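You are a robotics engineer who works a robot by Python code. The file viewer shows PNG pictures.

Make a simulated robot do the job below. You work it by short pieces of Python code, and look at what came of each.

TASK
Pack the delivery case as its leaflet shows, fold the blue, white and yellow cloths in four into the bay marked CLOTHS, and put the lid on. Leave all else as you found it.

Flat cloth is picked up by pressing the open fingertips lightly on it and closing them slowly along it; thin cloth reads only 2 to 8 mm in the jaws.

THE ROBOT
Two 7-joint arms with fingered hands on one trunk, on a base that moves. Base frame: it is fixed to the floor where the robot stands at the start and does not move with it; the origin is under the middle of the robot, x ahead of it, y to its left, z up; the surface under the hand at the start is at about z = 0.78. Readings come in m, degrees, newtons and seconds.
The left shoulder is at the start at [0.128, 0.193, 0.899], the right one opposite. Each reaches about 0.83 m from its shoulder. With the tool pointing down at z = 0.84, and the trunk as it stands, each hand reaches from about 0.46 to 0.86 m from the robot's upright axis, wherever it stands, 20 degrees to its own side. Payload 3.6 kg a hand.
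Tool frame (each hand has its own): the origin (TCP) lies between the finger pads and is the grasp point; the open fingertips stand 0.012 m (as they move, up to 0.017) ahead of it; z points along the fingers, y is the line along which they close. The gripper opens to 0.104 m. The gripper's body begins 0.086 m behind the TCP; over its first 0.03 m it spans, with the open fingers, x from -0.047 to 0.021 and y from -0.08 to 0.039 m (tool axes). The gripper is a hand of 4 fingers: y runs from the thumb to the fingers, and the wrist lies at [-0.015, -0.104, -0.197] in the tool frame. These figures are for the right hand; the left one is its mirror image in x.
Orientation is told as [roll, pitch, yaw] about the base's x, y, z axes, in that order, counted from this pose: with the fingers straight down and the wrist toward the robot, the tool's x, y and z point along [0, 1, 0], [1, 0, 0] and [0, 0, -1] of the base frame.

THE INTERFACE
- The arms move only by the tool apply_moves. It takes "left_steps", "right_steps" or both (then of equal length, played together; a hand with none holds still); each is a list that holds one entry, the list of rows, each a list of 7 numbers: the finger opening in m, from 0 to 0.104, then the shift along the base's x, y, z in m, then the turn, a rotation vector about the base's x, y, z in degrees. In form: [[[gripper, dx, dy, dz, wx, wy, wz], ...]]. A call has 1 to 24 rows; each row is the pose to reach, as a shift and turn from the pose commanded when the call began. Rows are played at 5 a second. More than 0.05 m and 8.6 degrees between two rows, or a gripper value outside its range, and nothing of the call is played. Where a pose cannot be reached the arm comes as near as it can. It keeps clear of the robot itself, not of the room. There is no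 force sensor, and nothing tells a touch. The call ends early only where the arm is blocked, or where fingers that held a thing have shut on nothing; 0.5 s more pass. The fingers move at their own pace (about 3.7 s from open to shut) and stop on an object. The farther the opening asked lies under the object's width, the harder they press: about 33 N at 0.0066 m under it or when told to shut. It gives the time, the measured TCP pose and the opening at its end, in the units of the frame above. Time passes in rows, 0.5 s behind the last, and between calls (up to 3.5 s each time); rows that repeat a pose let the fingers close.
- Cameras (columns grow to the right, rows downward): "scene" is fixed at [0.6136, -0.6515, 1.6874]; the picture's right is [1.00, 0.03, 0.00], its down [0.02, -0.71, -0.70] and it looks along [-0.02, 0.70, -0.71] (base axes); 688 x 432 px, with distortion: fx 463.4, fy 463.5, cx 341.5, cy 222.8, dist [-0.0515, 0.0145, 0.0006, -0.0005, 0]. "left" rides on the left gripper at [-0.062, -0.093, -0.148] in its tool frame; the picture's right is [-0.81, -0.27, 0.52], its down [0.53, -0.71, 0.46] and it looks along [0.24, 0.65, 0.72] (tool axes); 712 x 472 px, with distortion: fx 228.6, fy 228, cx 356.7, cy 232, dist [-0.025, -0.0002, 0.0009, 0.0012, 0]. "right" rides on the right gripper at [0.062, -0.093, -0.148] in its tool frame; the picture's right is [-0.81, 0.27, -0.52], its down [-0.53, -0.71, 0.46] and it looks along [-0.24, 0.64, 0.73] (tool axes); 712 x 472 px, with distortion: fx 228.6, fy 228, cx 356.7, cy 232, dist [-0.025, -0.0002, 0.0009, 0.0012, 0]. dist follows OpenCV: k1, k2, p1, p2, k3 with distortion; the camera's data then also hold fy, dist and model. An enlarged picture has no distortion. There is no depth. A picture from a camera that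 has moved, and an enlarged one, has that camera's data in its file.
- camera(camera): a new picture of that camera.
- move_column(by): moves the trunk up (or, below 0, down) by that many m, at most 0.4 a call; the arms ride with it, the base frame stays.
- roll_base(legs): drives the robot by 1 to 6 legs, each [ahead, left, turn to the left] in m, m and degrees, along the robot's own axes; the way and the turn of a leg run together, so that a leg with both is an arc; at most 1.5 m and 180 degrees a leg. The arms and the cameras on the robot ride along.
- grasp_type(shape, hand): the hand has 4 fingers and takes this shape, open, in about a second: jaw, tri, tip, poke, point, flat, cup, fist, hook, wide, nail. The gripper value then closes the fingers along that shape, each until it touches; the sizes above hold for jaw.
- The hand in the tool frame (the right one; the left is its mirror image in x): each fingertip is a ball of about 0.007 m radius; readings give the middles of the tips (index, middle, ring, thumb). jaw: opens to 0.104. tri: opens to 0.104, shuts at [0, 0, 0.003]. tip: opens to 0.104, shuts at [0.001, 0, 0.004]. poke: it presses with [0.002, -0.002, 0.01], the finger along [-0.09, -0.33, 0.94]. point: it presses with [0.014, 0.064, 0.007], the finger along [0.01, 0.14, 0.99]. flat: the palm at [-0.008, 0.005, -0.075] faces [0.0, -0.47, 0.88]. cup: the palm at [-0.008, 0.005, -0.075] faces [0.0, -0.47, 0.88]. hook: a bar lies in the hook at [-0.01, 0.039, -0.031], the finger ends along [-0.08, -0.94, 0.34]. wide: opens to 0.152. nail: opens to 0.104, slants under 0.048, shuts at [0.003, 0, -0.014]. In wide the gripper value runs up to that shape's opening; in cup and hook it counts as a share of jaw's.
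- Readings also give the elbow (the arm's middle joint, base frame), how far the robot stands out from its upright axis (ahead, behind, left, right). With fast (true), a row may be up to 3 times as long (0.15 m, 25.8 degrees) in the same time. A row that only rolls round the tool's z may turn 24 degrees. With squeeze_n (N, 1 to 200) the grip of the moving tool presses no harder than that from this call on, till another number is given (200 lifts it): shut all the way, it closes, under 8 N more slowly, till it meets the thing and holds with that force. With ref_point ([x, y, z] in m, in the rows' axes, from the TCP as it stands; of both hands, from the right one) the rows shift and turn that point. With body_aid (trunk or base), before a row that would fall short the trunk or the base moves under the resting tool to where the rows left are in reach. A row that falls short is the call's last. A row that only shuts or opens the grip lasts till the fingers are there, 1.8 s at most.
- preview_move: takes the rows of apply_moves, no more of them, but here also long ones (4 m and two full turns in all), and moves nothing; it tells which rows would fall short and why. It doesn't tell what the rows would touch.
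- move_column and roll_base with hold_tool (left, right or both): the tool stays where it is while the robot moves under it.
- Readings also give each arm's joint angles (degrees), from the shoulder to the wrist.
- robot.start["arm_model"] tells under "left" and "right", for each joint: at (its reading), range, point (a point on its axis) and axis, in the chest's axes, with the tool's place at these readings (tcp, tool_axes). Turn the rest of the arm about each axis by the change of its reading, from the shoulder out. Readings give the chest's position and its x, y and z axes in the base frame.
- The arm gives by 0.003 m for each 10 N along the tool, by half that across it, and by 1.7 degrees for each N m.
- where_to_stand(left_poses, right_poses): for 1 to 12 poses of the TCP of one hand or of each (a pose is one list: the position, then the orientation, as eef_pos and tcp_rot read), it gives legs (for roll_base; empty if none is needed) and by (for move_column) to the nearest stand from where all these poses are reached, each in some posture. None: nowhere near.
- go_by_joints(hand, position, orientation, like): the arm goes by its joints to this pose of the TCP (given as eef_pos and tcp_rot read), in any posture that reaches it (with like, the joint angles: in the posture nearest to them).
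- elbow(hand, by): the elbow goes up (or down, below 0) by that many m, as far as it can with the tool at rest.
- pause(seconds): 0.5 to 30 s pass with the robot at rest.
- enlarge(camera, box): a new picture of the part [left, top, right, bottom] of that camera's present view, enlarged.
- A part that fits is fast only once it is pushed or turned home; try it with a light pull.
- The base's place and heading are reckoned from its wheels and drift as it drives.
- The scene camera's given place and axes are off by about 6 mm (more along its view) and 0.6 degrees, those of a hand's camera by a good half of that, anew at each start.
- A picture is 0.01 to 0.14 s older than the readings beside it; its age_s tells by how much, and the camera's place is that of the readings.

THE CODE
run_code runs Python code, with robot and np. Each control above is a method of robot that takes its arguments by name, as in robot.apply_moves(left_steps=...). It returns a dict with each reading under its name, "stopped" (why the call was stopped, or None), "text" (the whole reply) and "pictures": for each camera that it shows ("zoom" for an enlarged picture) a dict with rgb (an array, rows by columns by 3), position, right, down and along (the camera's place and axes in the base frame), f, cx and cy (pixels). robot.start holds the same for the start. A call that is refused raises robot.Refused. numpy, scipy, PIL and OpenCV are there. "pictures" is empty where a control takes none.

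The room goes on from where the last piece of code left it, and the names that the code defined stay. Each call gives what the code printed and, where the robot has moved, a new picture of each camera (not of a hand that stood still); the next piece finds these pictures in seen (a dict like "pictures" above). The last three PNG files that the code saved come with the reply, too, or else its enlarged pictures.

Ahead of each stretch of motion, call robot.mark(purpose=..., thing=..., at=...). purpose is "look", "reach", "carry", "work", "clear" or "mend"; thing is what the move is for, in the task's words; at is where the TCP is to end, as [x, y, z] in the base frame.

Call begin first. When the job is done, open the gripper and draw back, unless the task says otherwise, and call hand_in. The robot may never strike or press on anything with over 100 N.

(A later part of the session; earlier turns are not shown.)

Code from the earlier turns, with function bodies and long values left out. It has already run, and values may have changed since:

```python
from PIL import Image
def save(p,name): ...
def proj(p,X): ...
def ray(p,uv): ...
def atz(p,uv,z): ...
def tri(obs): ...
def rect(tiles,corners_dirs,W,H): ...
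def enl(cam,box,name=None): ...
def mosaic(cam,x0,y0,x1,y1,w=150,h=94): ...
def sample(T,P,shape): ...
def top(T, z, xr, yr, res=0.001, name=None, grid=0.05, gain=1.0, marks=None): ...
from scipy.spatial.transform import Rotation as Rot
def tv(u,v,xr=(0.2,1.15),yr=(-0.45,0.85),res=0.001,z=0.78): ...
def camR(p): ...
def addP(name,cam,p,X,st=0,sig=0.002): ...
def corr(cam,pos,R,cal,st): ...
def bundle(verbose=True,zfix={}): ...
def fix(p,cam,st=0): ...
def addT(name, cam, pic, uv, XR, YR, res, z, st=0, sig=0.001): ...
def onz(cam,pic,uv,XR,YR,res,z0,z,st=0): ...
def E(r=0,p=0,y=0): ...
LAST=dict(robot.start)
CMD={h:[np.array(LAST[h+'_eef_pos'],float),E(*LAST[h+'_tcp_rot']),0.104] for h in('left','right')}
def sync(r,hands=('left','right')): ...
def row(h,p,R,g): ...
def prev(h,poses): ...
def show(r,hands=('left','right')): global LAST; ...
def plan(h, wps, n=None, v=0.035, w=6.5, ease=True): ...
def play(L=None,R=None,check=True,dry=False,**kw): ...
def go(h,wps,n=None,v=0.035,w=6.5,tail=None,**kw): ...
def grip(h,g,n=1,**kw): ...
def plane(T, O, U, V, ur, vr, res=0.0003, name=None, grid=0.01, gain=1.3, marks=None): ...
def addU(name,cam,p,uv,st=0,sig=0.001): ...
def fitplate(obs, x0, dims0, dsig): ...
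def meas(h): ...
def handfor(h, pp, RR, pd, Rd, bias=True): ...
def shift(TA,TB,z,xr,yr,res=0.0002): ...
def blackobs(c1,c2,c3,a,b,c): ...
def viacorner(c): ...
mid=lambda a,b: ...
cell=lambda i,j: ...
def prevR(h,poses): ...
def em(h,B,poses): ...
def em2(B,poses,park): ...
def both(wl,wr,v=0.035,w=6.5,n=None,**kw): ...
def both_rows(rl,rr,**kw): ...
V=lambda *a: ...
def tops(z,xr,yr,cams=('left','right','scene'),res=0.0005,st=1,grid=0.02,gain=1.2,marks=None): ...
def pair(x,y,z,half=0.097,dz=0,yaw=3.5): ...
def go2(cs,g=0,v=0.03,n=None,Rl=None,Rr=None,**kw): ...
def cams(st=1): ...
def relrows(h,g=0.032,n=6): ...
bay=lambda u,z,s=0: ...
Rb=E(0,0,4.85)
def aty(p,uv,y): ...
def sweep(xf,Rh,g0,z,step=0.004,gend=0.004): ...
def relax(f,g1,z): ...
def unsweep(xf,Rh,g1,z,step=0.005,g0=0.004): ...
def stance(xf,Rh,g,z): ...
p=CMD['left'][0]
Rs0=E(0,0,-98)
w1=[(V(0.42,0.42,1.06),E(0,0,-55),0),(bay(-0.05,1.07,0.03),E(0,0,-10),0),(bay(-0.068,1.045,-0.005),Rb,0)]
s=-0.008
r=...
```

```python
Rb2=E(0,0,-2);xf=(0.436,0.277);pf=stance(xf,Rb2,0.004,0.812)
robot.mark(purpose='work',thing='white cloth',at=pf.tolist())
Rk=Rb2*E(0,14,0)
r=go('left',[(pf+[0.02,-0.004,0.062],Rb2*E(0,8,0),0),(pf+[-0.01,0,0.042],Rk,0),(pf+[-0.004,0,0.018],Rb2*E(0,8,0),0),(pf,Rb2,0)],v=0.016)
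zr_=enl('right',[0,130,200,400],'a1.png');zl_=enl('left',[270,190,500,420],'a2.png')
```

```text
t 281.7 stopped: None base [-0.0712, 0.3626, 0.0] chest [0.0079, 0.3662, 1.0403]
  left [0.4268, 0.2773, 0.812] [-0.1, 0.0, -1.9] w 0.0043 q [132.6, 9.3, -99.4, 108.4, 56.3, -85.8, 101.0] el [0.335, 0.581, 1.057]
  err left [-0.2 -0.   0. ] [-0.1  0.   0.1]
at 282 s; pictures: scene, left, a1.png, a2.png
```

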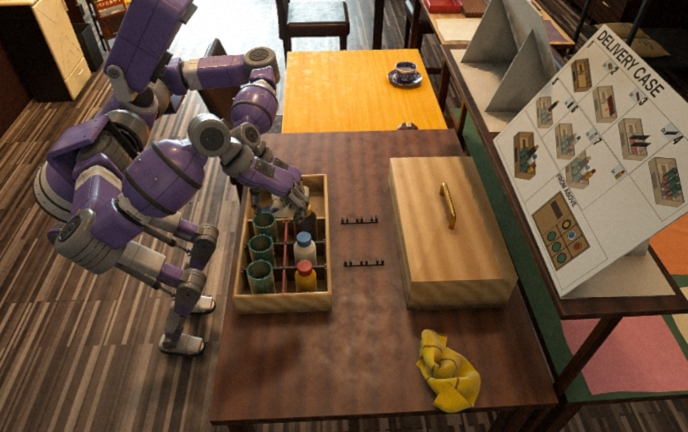

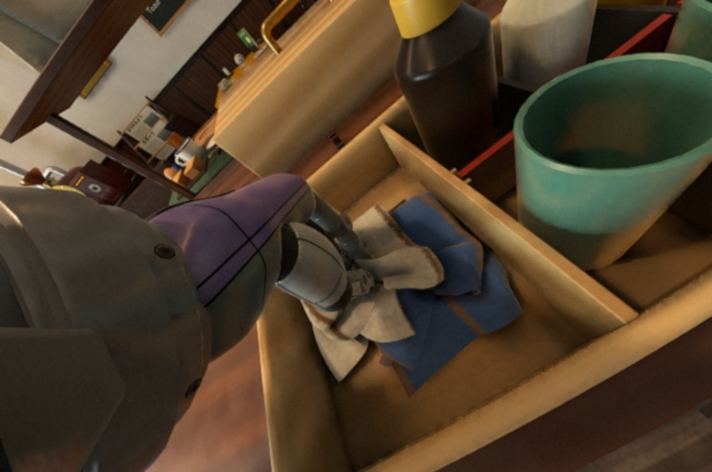

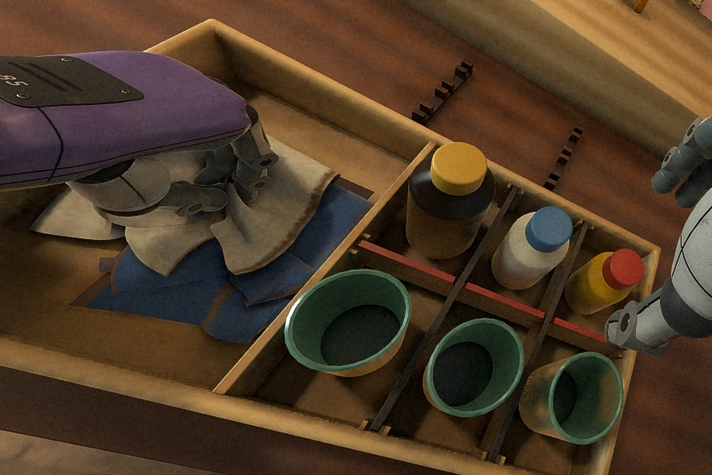

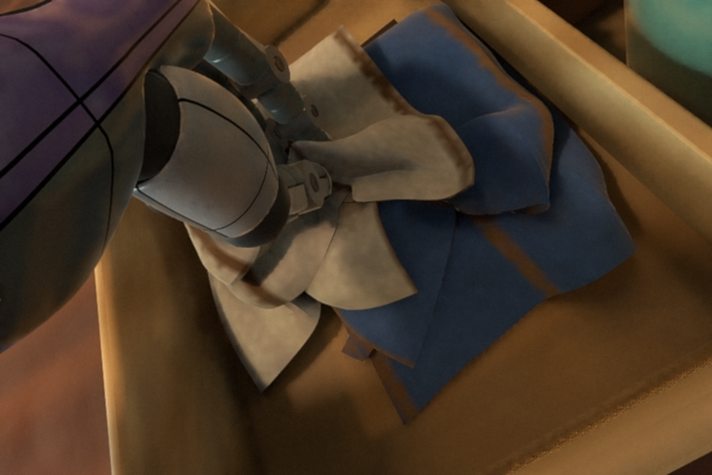

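```python
rows=unsweep(xf,Rb2,0.04,0.807,step=0.004)
pe=rows[-1][0]
r=play(L=[(pf-[0,0,0.005],Rb2,0.004)]+rows+[rows[-1]],check=False);print(r['left_fingertips'])
zr_=enl('right',[0,130,200,400],'a1.png')
robot.mark(purpose='clear',thing='white cloth',at=(pe+[0,0,0.09]).tolist())
try: r=go('left',[(pe+[0,0,0.025],Rb2,0.045),(pe+[0.015,0.05,0.11],E(0,0,-10),0.045)],v=0.03)
except RuntimeError as e: print(e)
tops(0.81,(0.32,0.54),(0.17,0.37),res=0.0003,cams=('left','right'));
```

```text
t 284.2 stopped: None base [-0.0712, 0.3626, 0.0] chest [0.0079, 0.3661, 1.0403]
  left [0.4093, 0.278, 0.8073] [0.0, 0.1, -1.9] w 0.0394 q [131.9, 9.1, -99.4, 111.6, 55.6, -87.9, 103.8] el [0.335, 0.58, 1.053]
  err left [0.3 0.1 0.3] [0.  0.1 0.1]
[[-0.0076, 0.0267, 0.0043], [0.009, 0.0271, 0.0035], [0.0252, -0.0068, -0.0547], [-0.0002, -0.0269, 0.0029]]
t 286.1 stopped: None base [-0.0712, 0.3626, 0.0] chest [0.0083, 0.3662, 1.0388]
  left [0.4242, 0.3277, 0.9175] [-0.2, 0.0, -10.1] w 0.0445 q [142.1, 22.3, -89.2, 115.6, 69.0, -85.5, 84.8] el [0.312, 0.651, 1.108]
  err left [ 0.2 -0.2  0.5] [-0.2  0.  -0.1]
at 286 s; pictures: scene, left, a1.png, t_left.png, t_right.png
```

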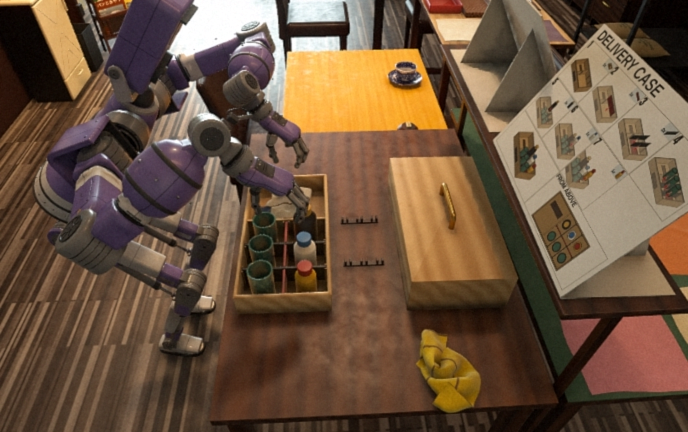

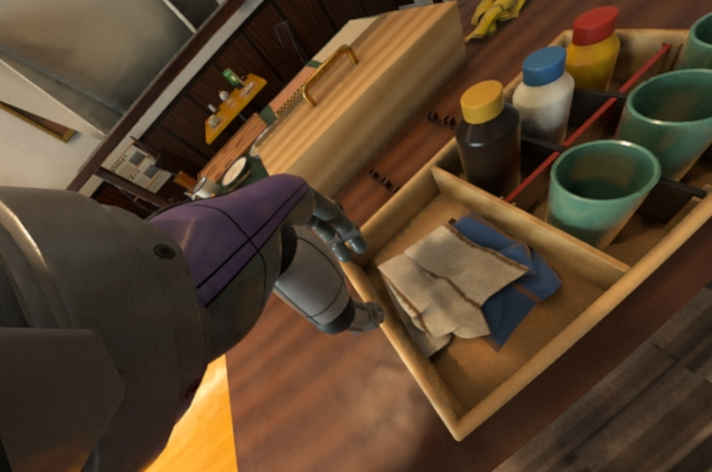

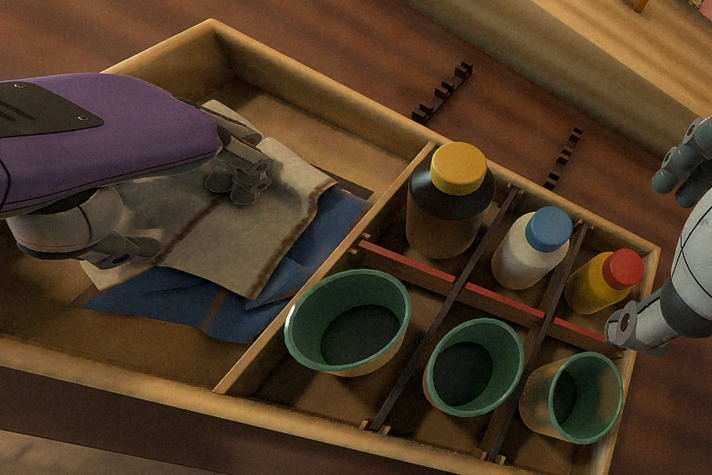

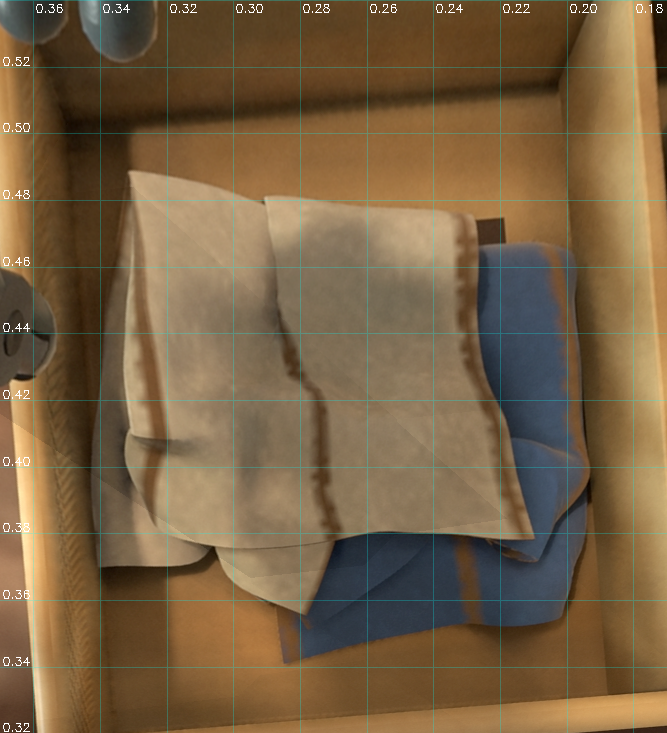

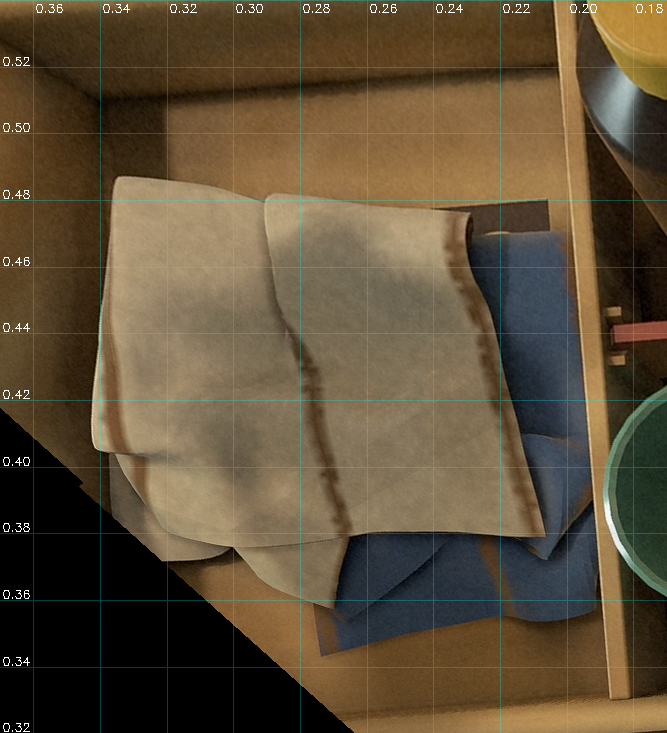

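```python
p=robot.camera(camera='scene')['pictures']['scene']
Image.fromarray(p['rgb']).resize((1376,864),Image.LANCZOS).save('s.png')
z=enl('scene',(400,170,520,250))
print(z['rgb'].shape)
o=tops(0.79,(0.68,0.94),(-0.32,-0.06),cams=('right','scene'),res=0.0004)
Image.fromarray(p['rgb']).resize((1376,864),Image.LANCZOS).save('s.png')
```

```text
(433, 688, 3)
at 286 s; pictures: t_right.png, t_scene.png, s.png
```

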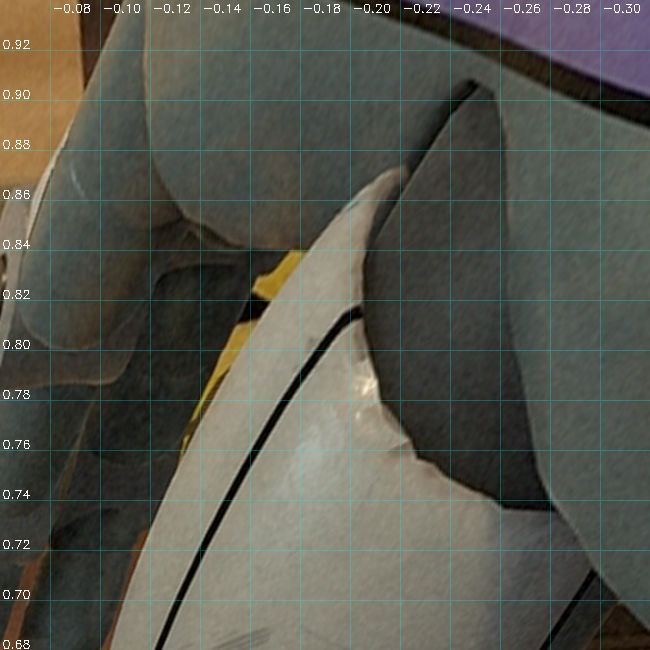

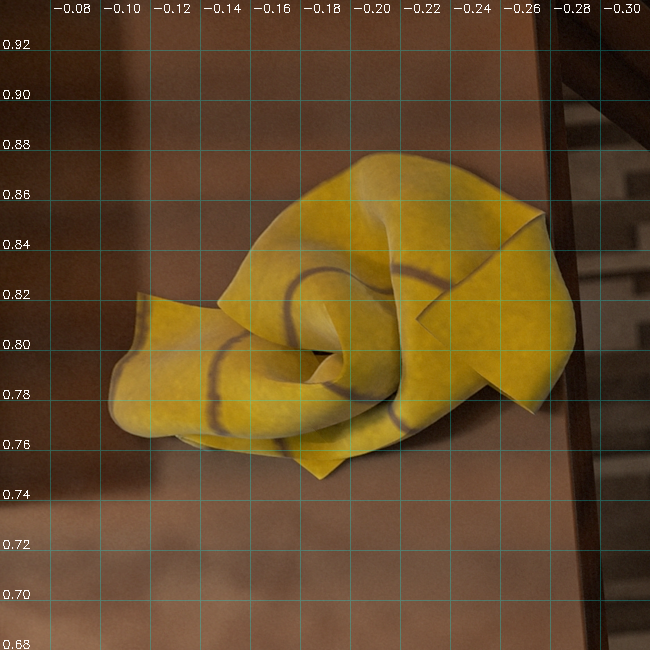

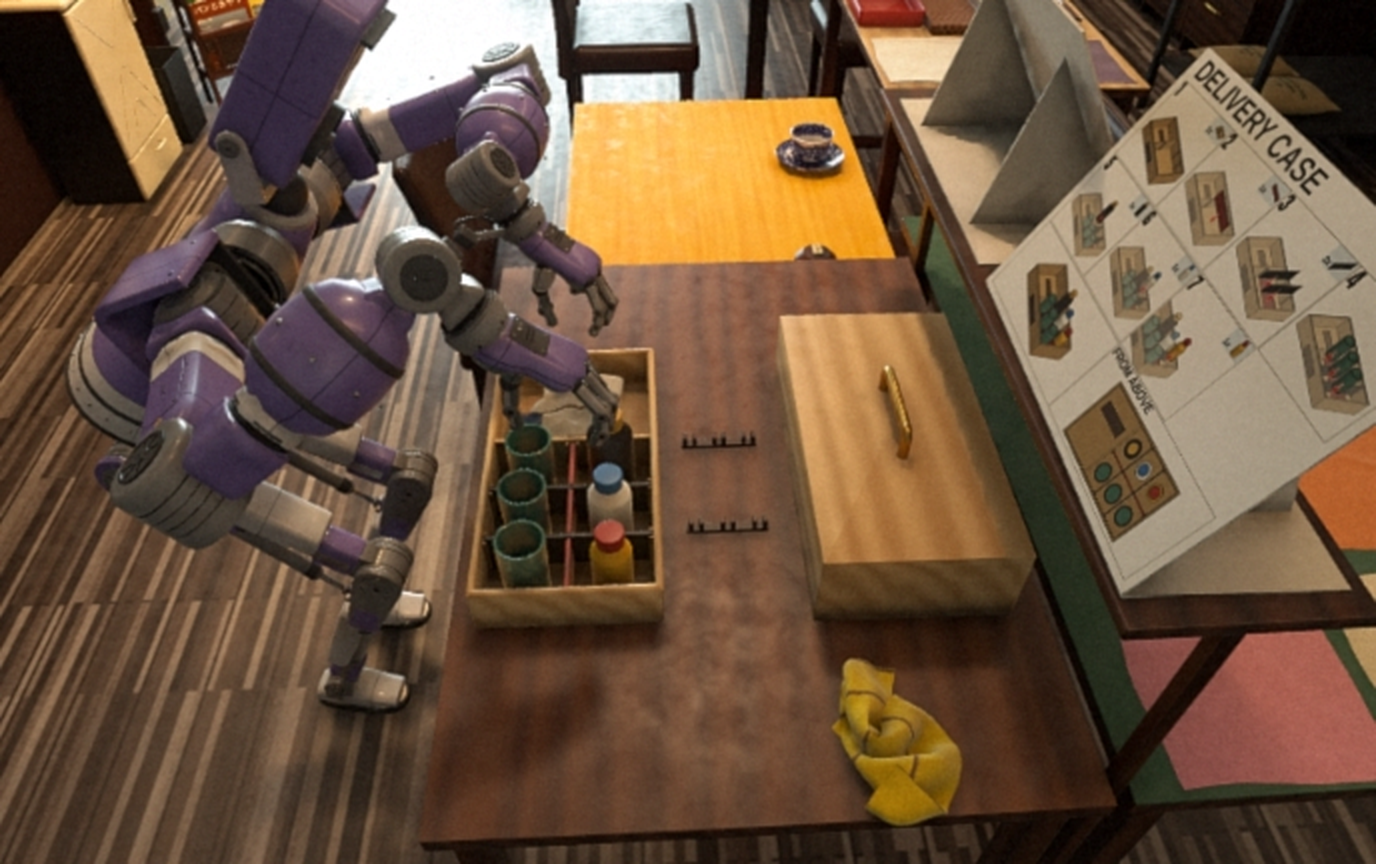

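```python
o=tops(0.812,(0.31,0.55),(0.16,0.38),cams=('left','right','scene'),res=0.0003)
print(LAST['text'])
```

```text
clock: 286.1
left_eef_pos: [0.4242, 0.3277, 0.9175]
left_tcp_rot: [-0.2, 0.0, -10.1]
left_width: 0.0445
left_shape: tri
left_fingertips: [[-0.0082, 0.0288, 0.0047], [0.0091, 0.0306, 0.0039], [0.0252, -0.0068, -0.0547], [0.001, -0.03, 0.003]]
left_joint angles: [142.1, 22.3, -89.2, 115.6, 69.0, -85.5, 84.8]
left_elbow: [0.312, 0.651, 1.108]
right_eef_pos: [0.4491, 0.0297, 1.0199]
right_tcp_rot: [-0.1, 0.1, -0.1]
right_width: 0.0718
right_shape: jaw
right_fingertips: [[0.0057, 0.0421, 0.0036], [-0.0112, 0.0425, 0.0047], [-0.0277, 0.0426, 0.0003], [0.0001, -0.0431, 0.0031]]
right_joint angles: [147.1, 73.5, -77.8, 106.9, -95.6, 88.1, -147.0]
right_elbow: [0.132, -0.117, 1.073]
left joints allow a turn about the tool's z of: [210.0, -140.0]
trunk travel left (down, up): [-0.256, 0.281]
robot x, y, heading: [-0.0712, 0.3626, 0.0]
stands out: [0.59, 0.29, 0.34, 0.55]
chest position: [0.0083, 0.3662, 1.0388]
chest axes: [[0.8035, 0.0017, -0.5953], [-0.0021, 1.0, 0.0], [0.5953, 0.0012, 0.8035]]
at 286 s; pictures: t_left.png, t_right.png, t_scene.png
```

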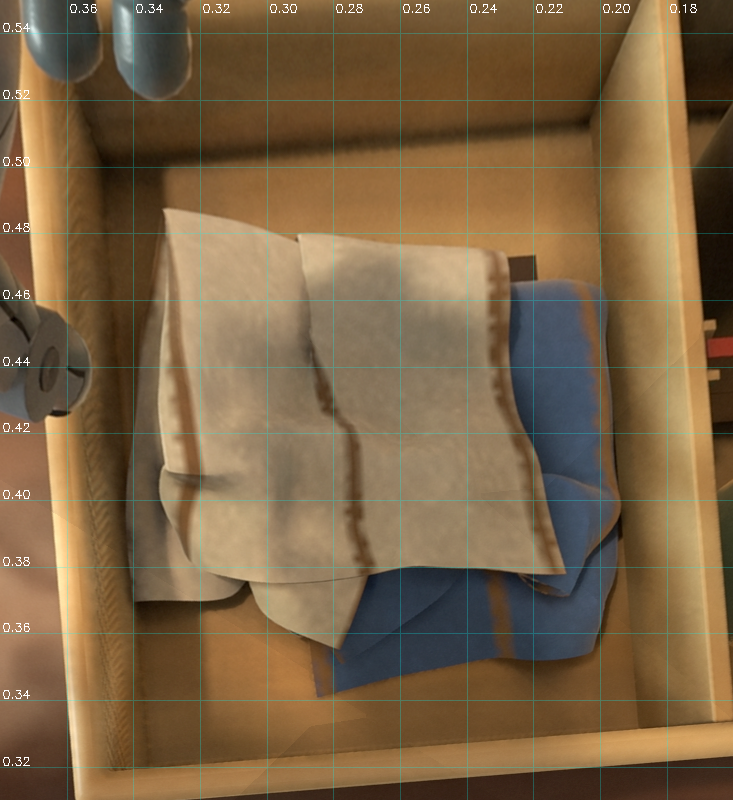

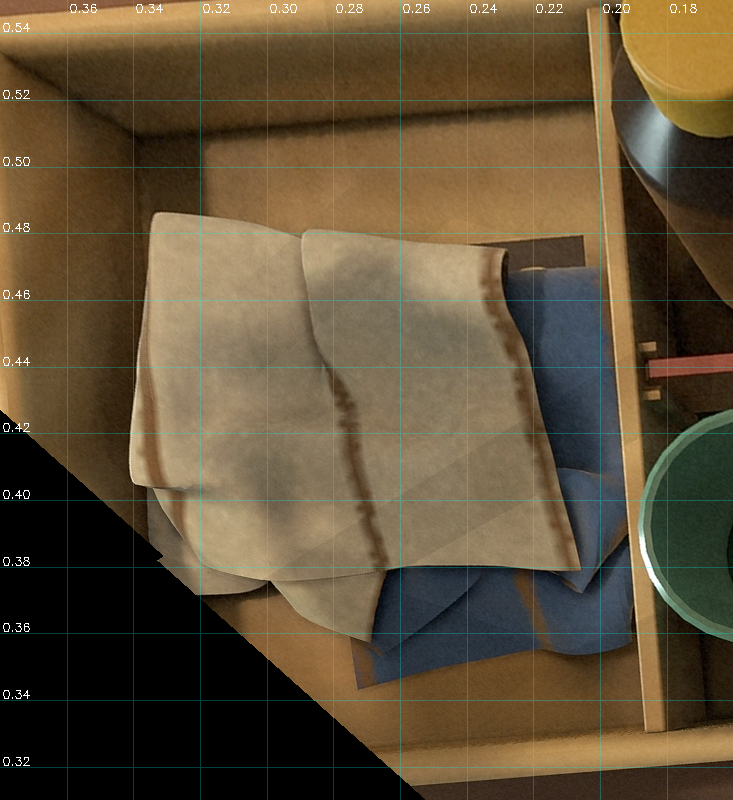

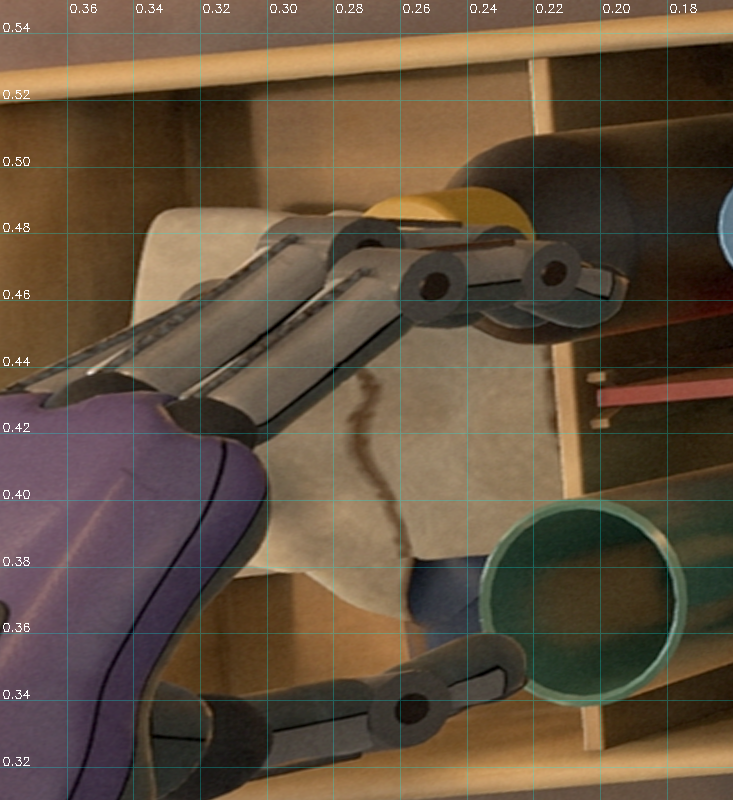

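```python
CL,CR,CS=cams()
for c,p in(('left',CL),('right',CR)):
    uv=proj(p,[[0.365,0.275,0.806],[0.42,0.22,0.81]]);print(c,uv,p['position'])
u,v=proj(CL,[[0.37,0.27,0.806]])[0];zl=enl('left',(int(u-75),int(v-50),int(u+75),int(v+50)),'a.png')
u,v=proj(CR,[[0.40,0.25,0.806]])[0];zr=enl('right',(int(u-60),int(v-40),int(u+60),int(v+40)),'b.png')
Image.fromarray(CL['rgb']).save('c.png')
```

```text
left [[486.07093071 323.16926371]
 [486.85570171 246.87503713]] [0.32348654 0.28489643 1.06514318]
right [[ 36.73113146 288.11351966]
 [132.88380179 270.35783128]] [0.35542562 0.0927566  1.16752963]
at 286 s; pictures: a.png, b.png, c.png
```

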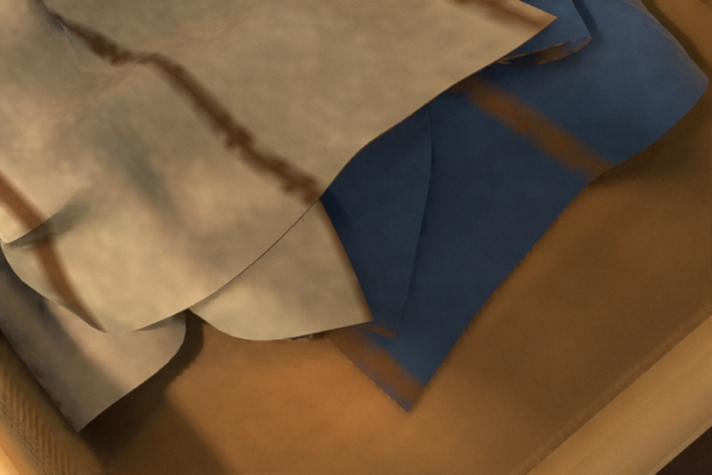

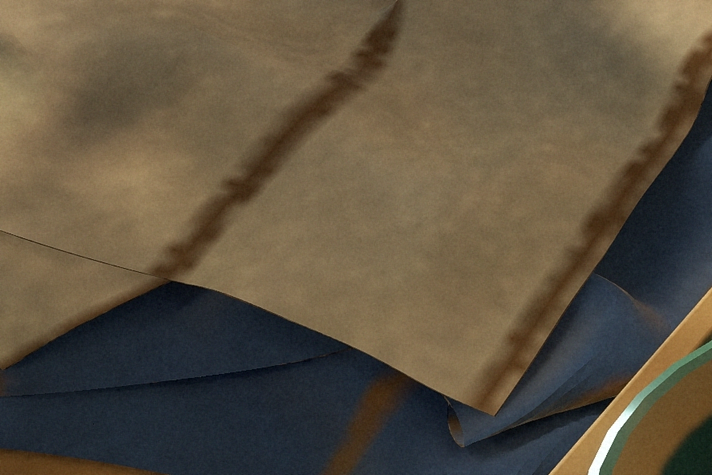

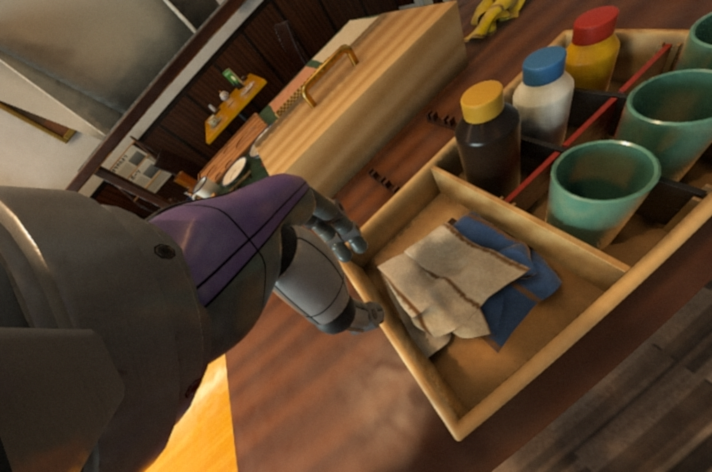

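```python
Rh=E(0,0,2)*Rot.from_rotvec([0,0,0])
xf=(0.440,0.258)
p0,rows=sweep(xf,Rh,0.041,0.807)
print(p0,[ (r[0].round(3),r[2]) for r in rows][-4:])
robot.mark(purpose='mend',thing='white cloth',at=list(map(float,p0)))
go('left',[(p0+[0.002,0.008,0.05],Rh,0.041),(p0,Rh,0.041)],v=0.03,squeeze_n=20)
r=play(L=rows,check=False,squeeze_n=20)
CL,CR,CS=cams()
u,v=proj(CL,[[0.41,0.26,0.81]])[0];zl=enl('left',(int(u-105),int(v-70),int(u+105),int(v+70)),'a.png')
u,v=proj(CR,[[0.42,0.26,0.81]])[0];zr=enl('right',(max(0,int(u-105)),int(v-70),max(0,int(u-105))+210,int(v+70)),'b.png')
```

```text
[0.41251675 0.25704026 0.807     ] [(array([0.427, 0.258, 0.807]), 0.012999999999999984), (array([0.431, 0.258, 0.807]), 0.0), (array([0.431, 0.258, 0.807]), 0.0), (array([0.431, 0.258, 0.807]), 0.0)]
t 287.8 stopped: None base [-0.0712, 0.3626, 0.0] chest [0.008, 0.3662, 1.0397]
  left [0.4128, 0.2574, 0.8067] [0.0, 0.2, 1.8] w 0.0413 q [133.0, 4.0, -100.2, 106.3, 57.9, -88.7, 107.1] el [0.336, 0.552, 1.058]
  err left [ 0.3  0.4 -0.3] [-0.   0.2 -0.2]
t 290.3 stopped: None base [-0.0712, 0.3626, 0.0] chest [0.008, 0.3662, 1.0397]
  left [0.4309, 0.2575, 0.8079] [-0.1, 0.2, 1.8] w 0.0 q [132.7, 4.3, -100.0, 103.0, 57.7, -87.0, 103.9] el [0.336, 0.554, 1.057]
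  err left [-0.1 -0.2  0.9] [-0.1  0.2 -0.2]
at 291 s; pictures: scene, left, a.png, b.png
```

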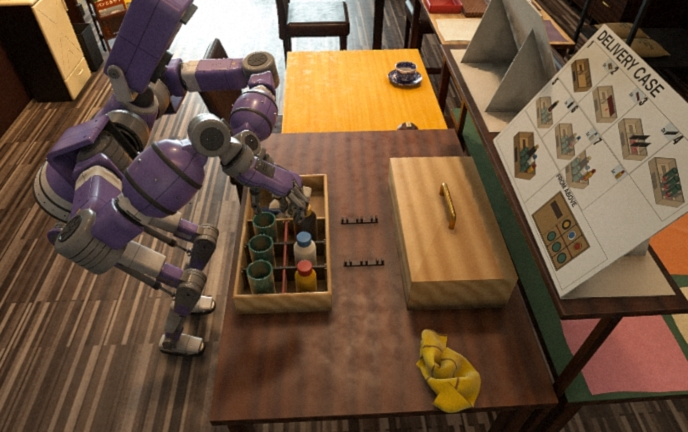

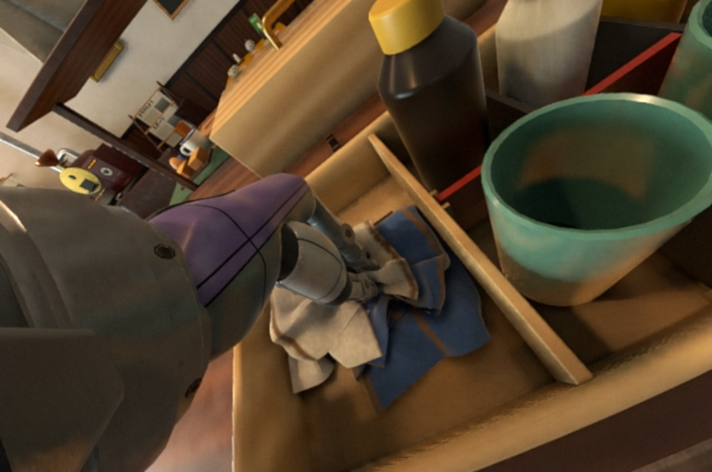

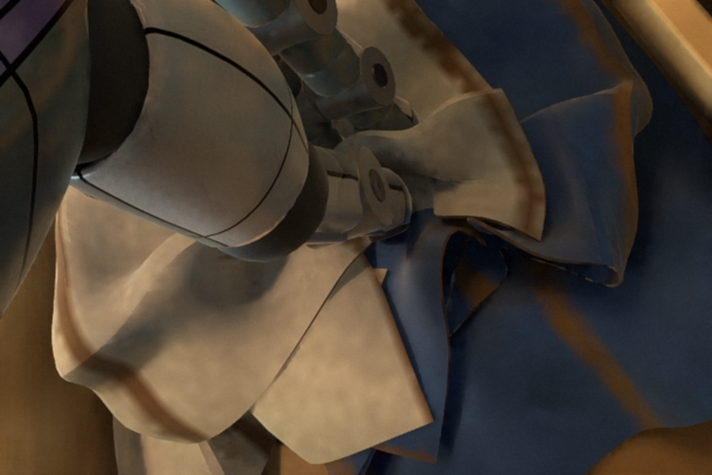

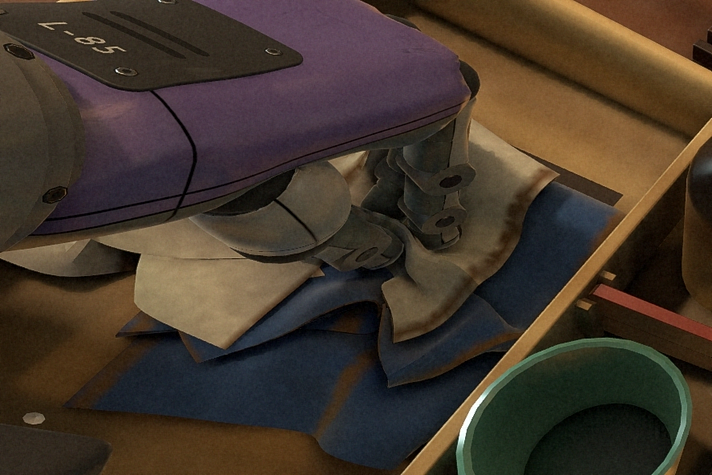

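```python
robot.mark(purpose='mend',thing='white cloth',at=[0.445,0.26,0.85])
go('left',[(V(0.433,0.258,0.825),None,0),(V(0.445,0.26,0.85),None,0)],v=0.02)
def views(X,name=('a.png','b.png'),w=105,cs=('left','right')):
    out=[]
    for c,n in zip(cs,name):
        p=fix(robot.camera(camera=c)['pictures'][c],c,STN)
        u,v=proj(p,[X])[0];H,W=p['rgb'].shape[:2];ww=w if c!='scene' else w*0.6;hh=ww*2/3
        x0=int(np.clip(u-ww,0,W-2*ww));y0=int(np.clip(v-hh,0,H-2*hh))
        out.append(fix(enl(c,(x0,y0,int(x0+2*ww),int(y0+2*hh)),n),c,STN))
    return out
STN=1
Z=views([0.42,0.26,0.82])
```

```text
t 292.2 stopped: None base [-0.0712, 0.3626, 0.0] chest [0.0077, 0.3662, 1.0406]
  left [0.4445, 0.2601, 0.8497] [0.0, 0.3, 1.8] w 0.0 q [136.4, 5.3, -96.6, 100.7, 62.3, -87.6, 99.1] el [0.333, 0.56, 1.08]
  err left [-0.5  0.1 -0.3] [-0.   0.3 -0.2]
at 292 s; pictures: scene, left, a.png, b.png
```

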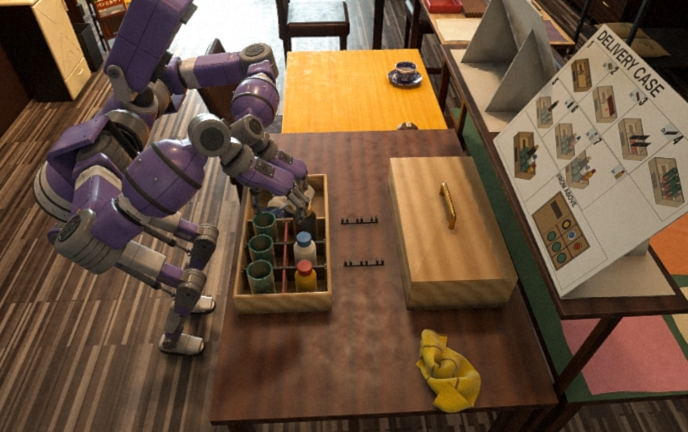

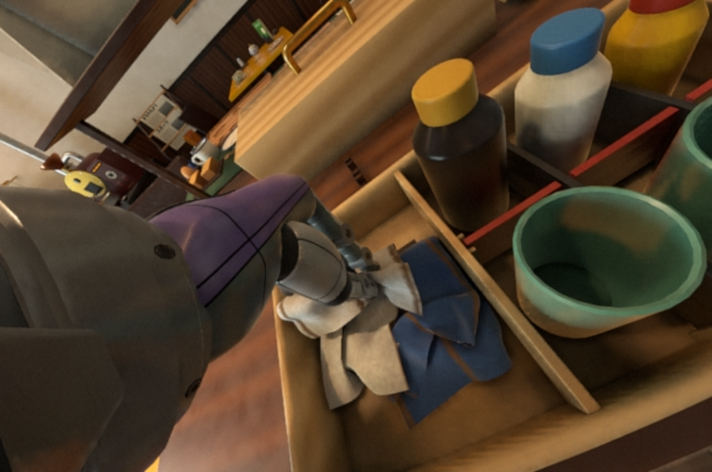

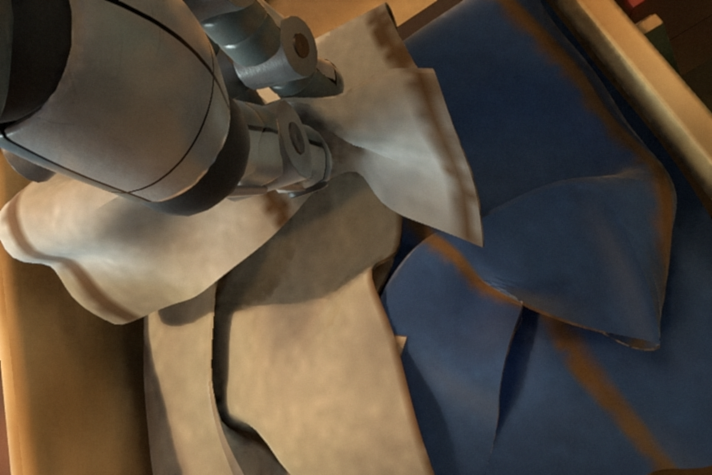

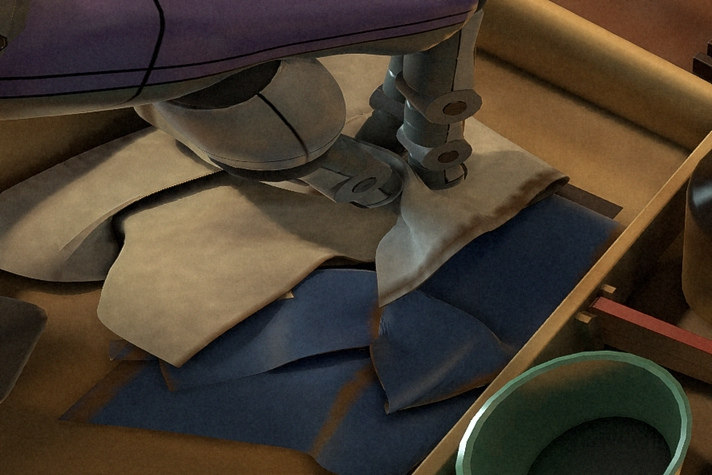

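```python
robot.mark(purpose='mend',thing='white cloth',at=[0.42,0.28,1.08])
go('left',[(V(0.475,0.265,0.90),None,0),(V(0.465,0.268,0.95),None,0),(V(0.43,0.272,1.01),None,0),(V(0.42,0.28,1.08),None,0)],v=0.028)
Z=views([0.42,0.27,0.96],w=170)
```

```text
t 295.3 stopped: None base [-0.0712, 0.3626, 0.0] chest [0.0081, 0.3661, 1.0394]
  left [0.4198, 0.2797, 1.0799] [-0.1, 0.3, 1.7] w 0.0 q [157.3, 6.7, -78.1, 89.3, 83.8, -102.0, 82.6] el [0.29, 0.567, 1.193]
  err left [-0.2 -0.3 -0.1] [-0.1  0.3 -0.3]
at 296 s; pictures: scene, left, a.png, b.png
```

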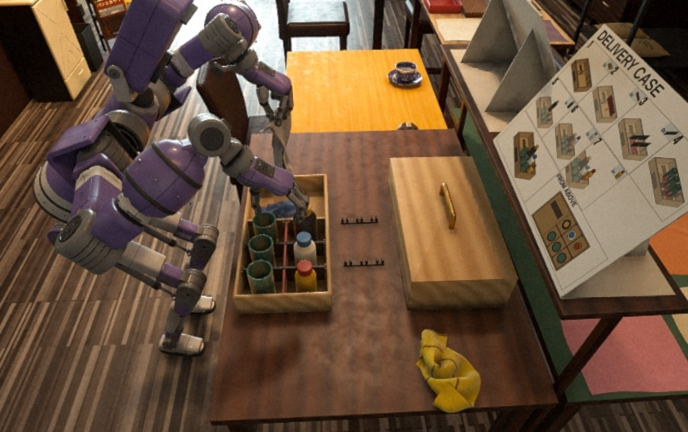

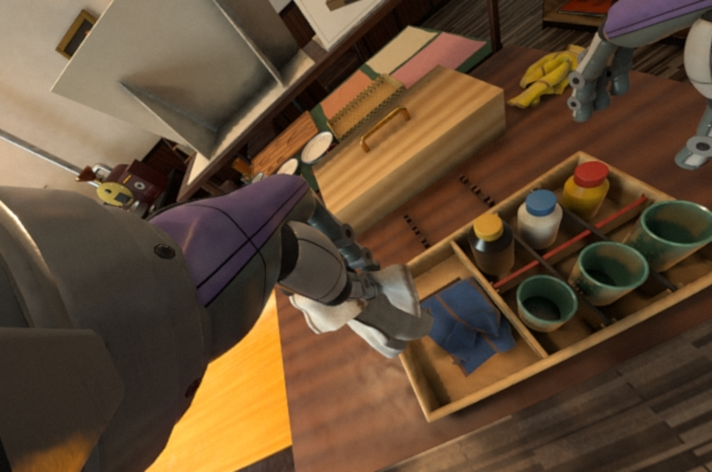

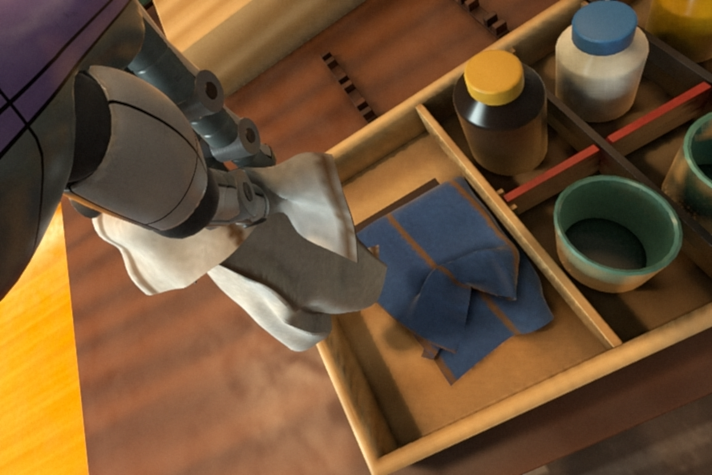

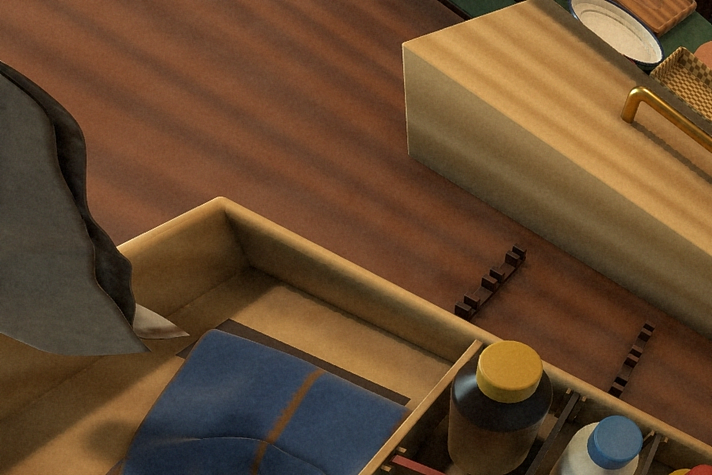

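```python
zs=enl('scene',(240,85,330,175),'a.png')
zr=enl('right',(0,60,240,300),'b.png')
o=tops(0.797,(0.31,0.55),(0.16,0.38),cams=('left',),res=0.0003)
```

```text
at 298 s; pictures: a.png, b.png, t_left.png
```

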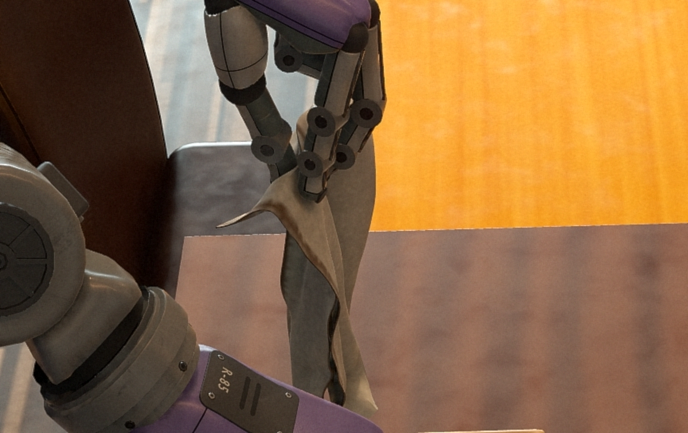

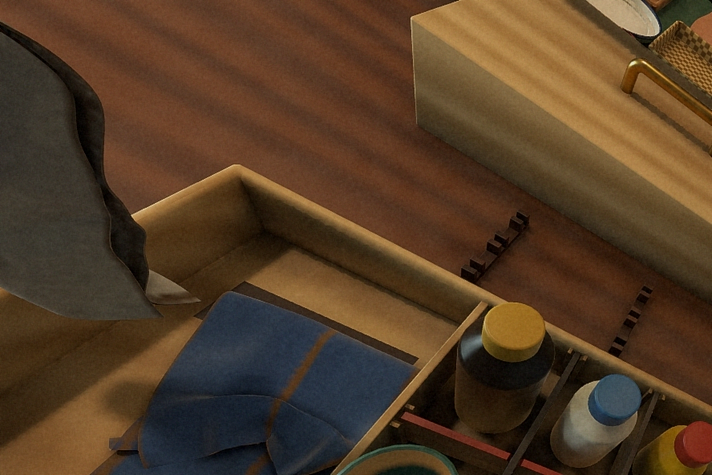

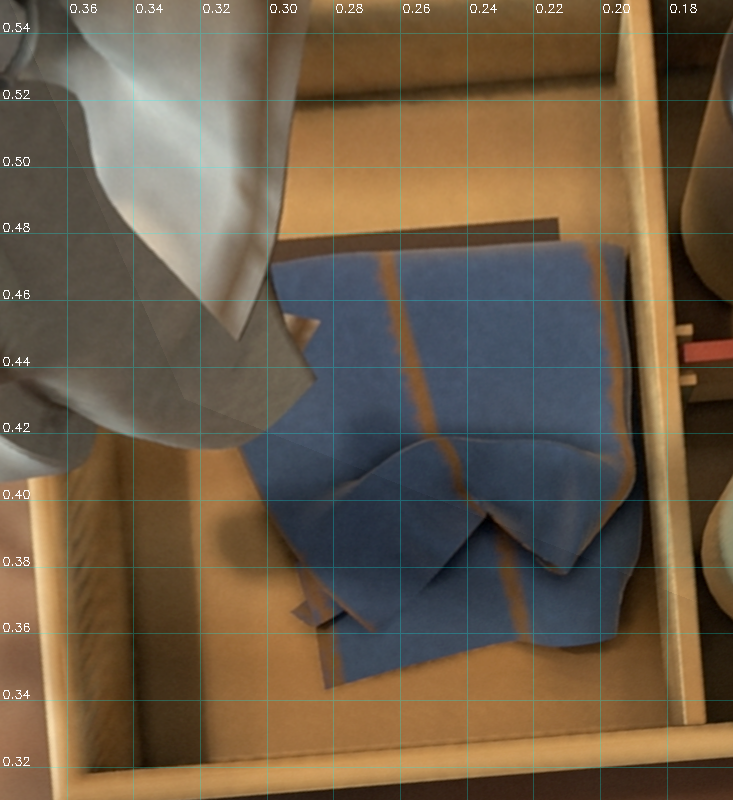

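```python
print(prev('left',[(V(0.50,0.42,1.2),(0,0,0)),(V(0.50,0.45,1.27),(0,0,0))]))
print(prev('right',[(V(0.47,0.12,1.03),(45,0,0)),(V(0.50,0.25,1.02),(90,0,0)),(V(0.50,0.40,1.0),(90,0,0)),(V(0.50,0.40,1.1),(45,0,0)),(V(0.50,0.40,1.25),(0,0,0))]))
print(prev('left',[(V(0.50,0.42,1.2),(0,0,0)),(V(0.5,0.6,1.1),(-45,0,0)),(V(0.50,0.6,1.02),(-90,0,0)),(V(0.50,0.42,1.0),(-90,0,0))]))
print(E(90,0,0).as_matrix().round(2))
for h in('left','right'): print([ (j['at'],j['range']) for j in robot.start['arm_model'][h]['joints']] if 'joints' in robot.start['arm_model'][h] else robot.start['arm_model'][h])
```

```text
every row is in reach
left fingertips at the last pose, as now bent (base frame): [[0.502, 0.439, 1.266], [0.504, 0.459, 1.265], [0.496, 0.476, 1.336], [0.489, 0.45, 1.265]]
right hand would fall short: row 4, 5 (row 4: the arm would meet the other arm; short by 0.072 m and 32.0 degrees; the last pose is in reach with the trunk moved by 0.25 m; with body_aid the robot looks for a place from which the rows are in reach)
right fingertips at the last pose, as now bent (base frame): [[0.541, 0.406, 1.246], [0.541, 0.389, 1.246], [0.542, 0.372, 1.25], [0.456, 0.4, 1.247]]
every row is in reach
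left fingertips at the last pose, as now bent (base frame): [[0.502, 0.416, 1.011], [0.504, 0.415, 0.991], [0.496, 0.486, 0.974], [0.489, 0.415, 1.0]]
[[ 1.  0.  0.]
 [ 0.  0. -1.]
 [ 0.  1.  0.]]
{'at': [165.66, 54.27, -64.92, 94.93, 89.11, -111.58, 39.94], 'range': [[-66.0, 170.0], [-23.0, 147.0], [-147.0, 147.0], [2.0, 144.0], [-164.0, 164.0], [-115.0, 115.0], [-172.0, 172.0]], 'point': [[0.02, 0.1246, 0.0], [0.02, 0.1926, 0.0], [0.0335, 0.2686, 0.053], [0.0585, 0.4305, 0.2004], [0.04, 0.3977, 0.2894], [-0.007, 0.2808, 0.4393], [0.0471, 0.2808, 0.4299]], 'axis': [[0.0, -1.0, 0.0], [-0.9688, 0.0, 0.2477], [-0.1447, -0.8118, -0.5658], [0.9627, -0.2475, 0.109], [0.2401, 0.5968, -0.7656], [-0.1095, -0.767, -0.6322], [-0.9852, -0.0004, 0.1711]], 'slides': [False, False, False, False, False, False, False], 'tcp': [0.204, 0.2659, 0.3669], 'tool_axes': [[-0.0004, 1.0, -0.0003], [0.7296, 0.0005, 0.6839], [0.6839, 0.0001, -0.7296]]}
{'at': [159.65, 52.19, -65.26, 99.86, -93.71, 107.16, -134.08], 'range': [[-66.0, 170.0], [-23.0, 147.0], [-147.0, 147.0], [2.0, 144.0], [-164.0, 164.0], [-115.0, 115.0], [-172.0, 172.0]], 'point': [[0.02, -0.1246, 0.0], [0.02, -0.1926, 0.0], [0.04, -0.2666, 0.0538], [0.0824, -0.4229, 0.2032], [0.0715, -0.3798, 0.289], [0.0368, -0.2458, 0.4276], [0.0909, -0.2458, 0.4182]], 'axis': [[0.0, -1.0, 0.0], [0.9376, 0.0, -0.3478], [0.2132, -0.79, 0.5748], [-0.9665, -0.2565, 0.0059], [-0.1772, 0.6839, 0.7077], [-0.1227, 0.6982, -0.7053], [0.9853, 0.0006, -0.1708]], 'slides': [False, False, False, False, False, False, False], 'tcp': [0.2479, -0.2306, 0.3553], 'tool_axes': [[0.0, 1.0, 0.0035], [0.7294, -0.0024, 0.6841], [0.6841, 0.0025, -0.7294]]}
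at 298 s; pictures: scene
```

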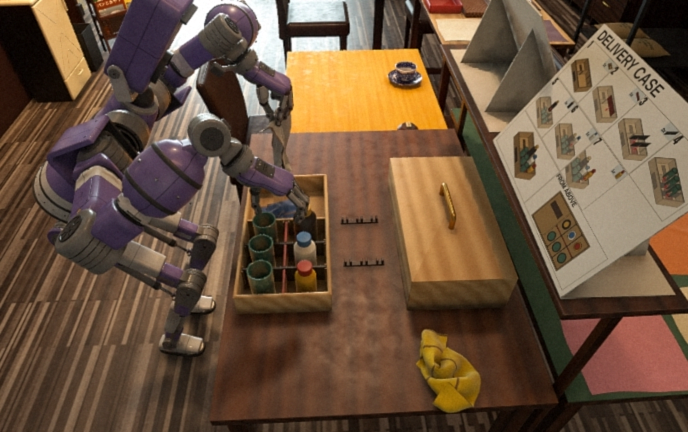

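```python
robot.mark(purpose='mend',thing='white cloth',at=[0.50,0.26,1.03])
r=robot.grasp_type(shape='tri',hand='right');show(r,['right'])
both([(V(0.45,0.35,1.14),(0,0,0),0),(V(0.51,0.48,1.19),(0,0,0),0)],[(V(0.47,0.12,1.035),(35,0,0),0.04),(V(0.49,0.27,1.03),(90,0,0),0.04)],v=0.03,w=7)
Z=views([0.52,0.49,1.07],name=('a.png','b.png','c.png'),w=150,cs=('left','right','scene'))
```

```text
t 298.8 stopped: None base [-0.0712, 0.3626, 0.0] chest [0.0081, 0.3662, 1.0394]
  right [0.4491, 0.0298, 1.0199] [-0.1, 0.1, -0.1] w 0.0971 q [147.0, 73.5, -77.8, 106.9, -95.7, 88.0, -146.9] el [0.131, -0.117, 1.074]
t 302.7 stopped: None base [-0.0712, 0.3626, 0.0] chest [0.0078, 0.3662, 1.0408]
  left [0.51, 0.48, 1.1904] [-0.2, 0.0, 0.3] w 0.0 q [160.8, 24.8, -73.7, 68.9, 82.2, -103.2, 43.1] el [0.262, 0.665, 1.202]
  right [0.4893, 0.2704, 1.0301] [89.8, 0.1, 0.1] w 0.0406 q [104.2, 68.2, -65.8, 114.3, -42.1, 11.2, -143.4] el [0.159, -0.106, 0.987]
  err left [ 0.  -0.   0.4] [-0.2 -0.   0.3]
  err right [-0.7  0.4  0.1] [-0.2  0.1  0.1]
at 303 s; pictures: scene, right, left, a.png, b.png, c.png
```

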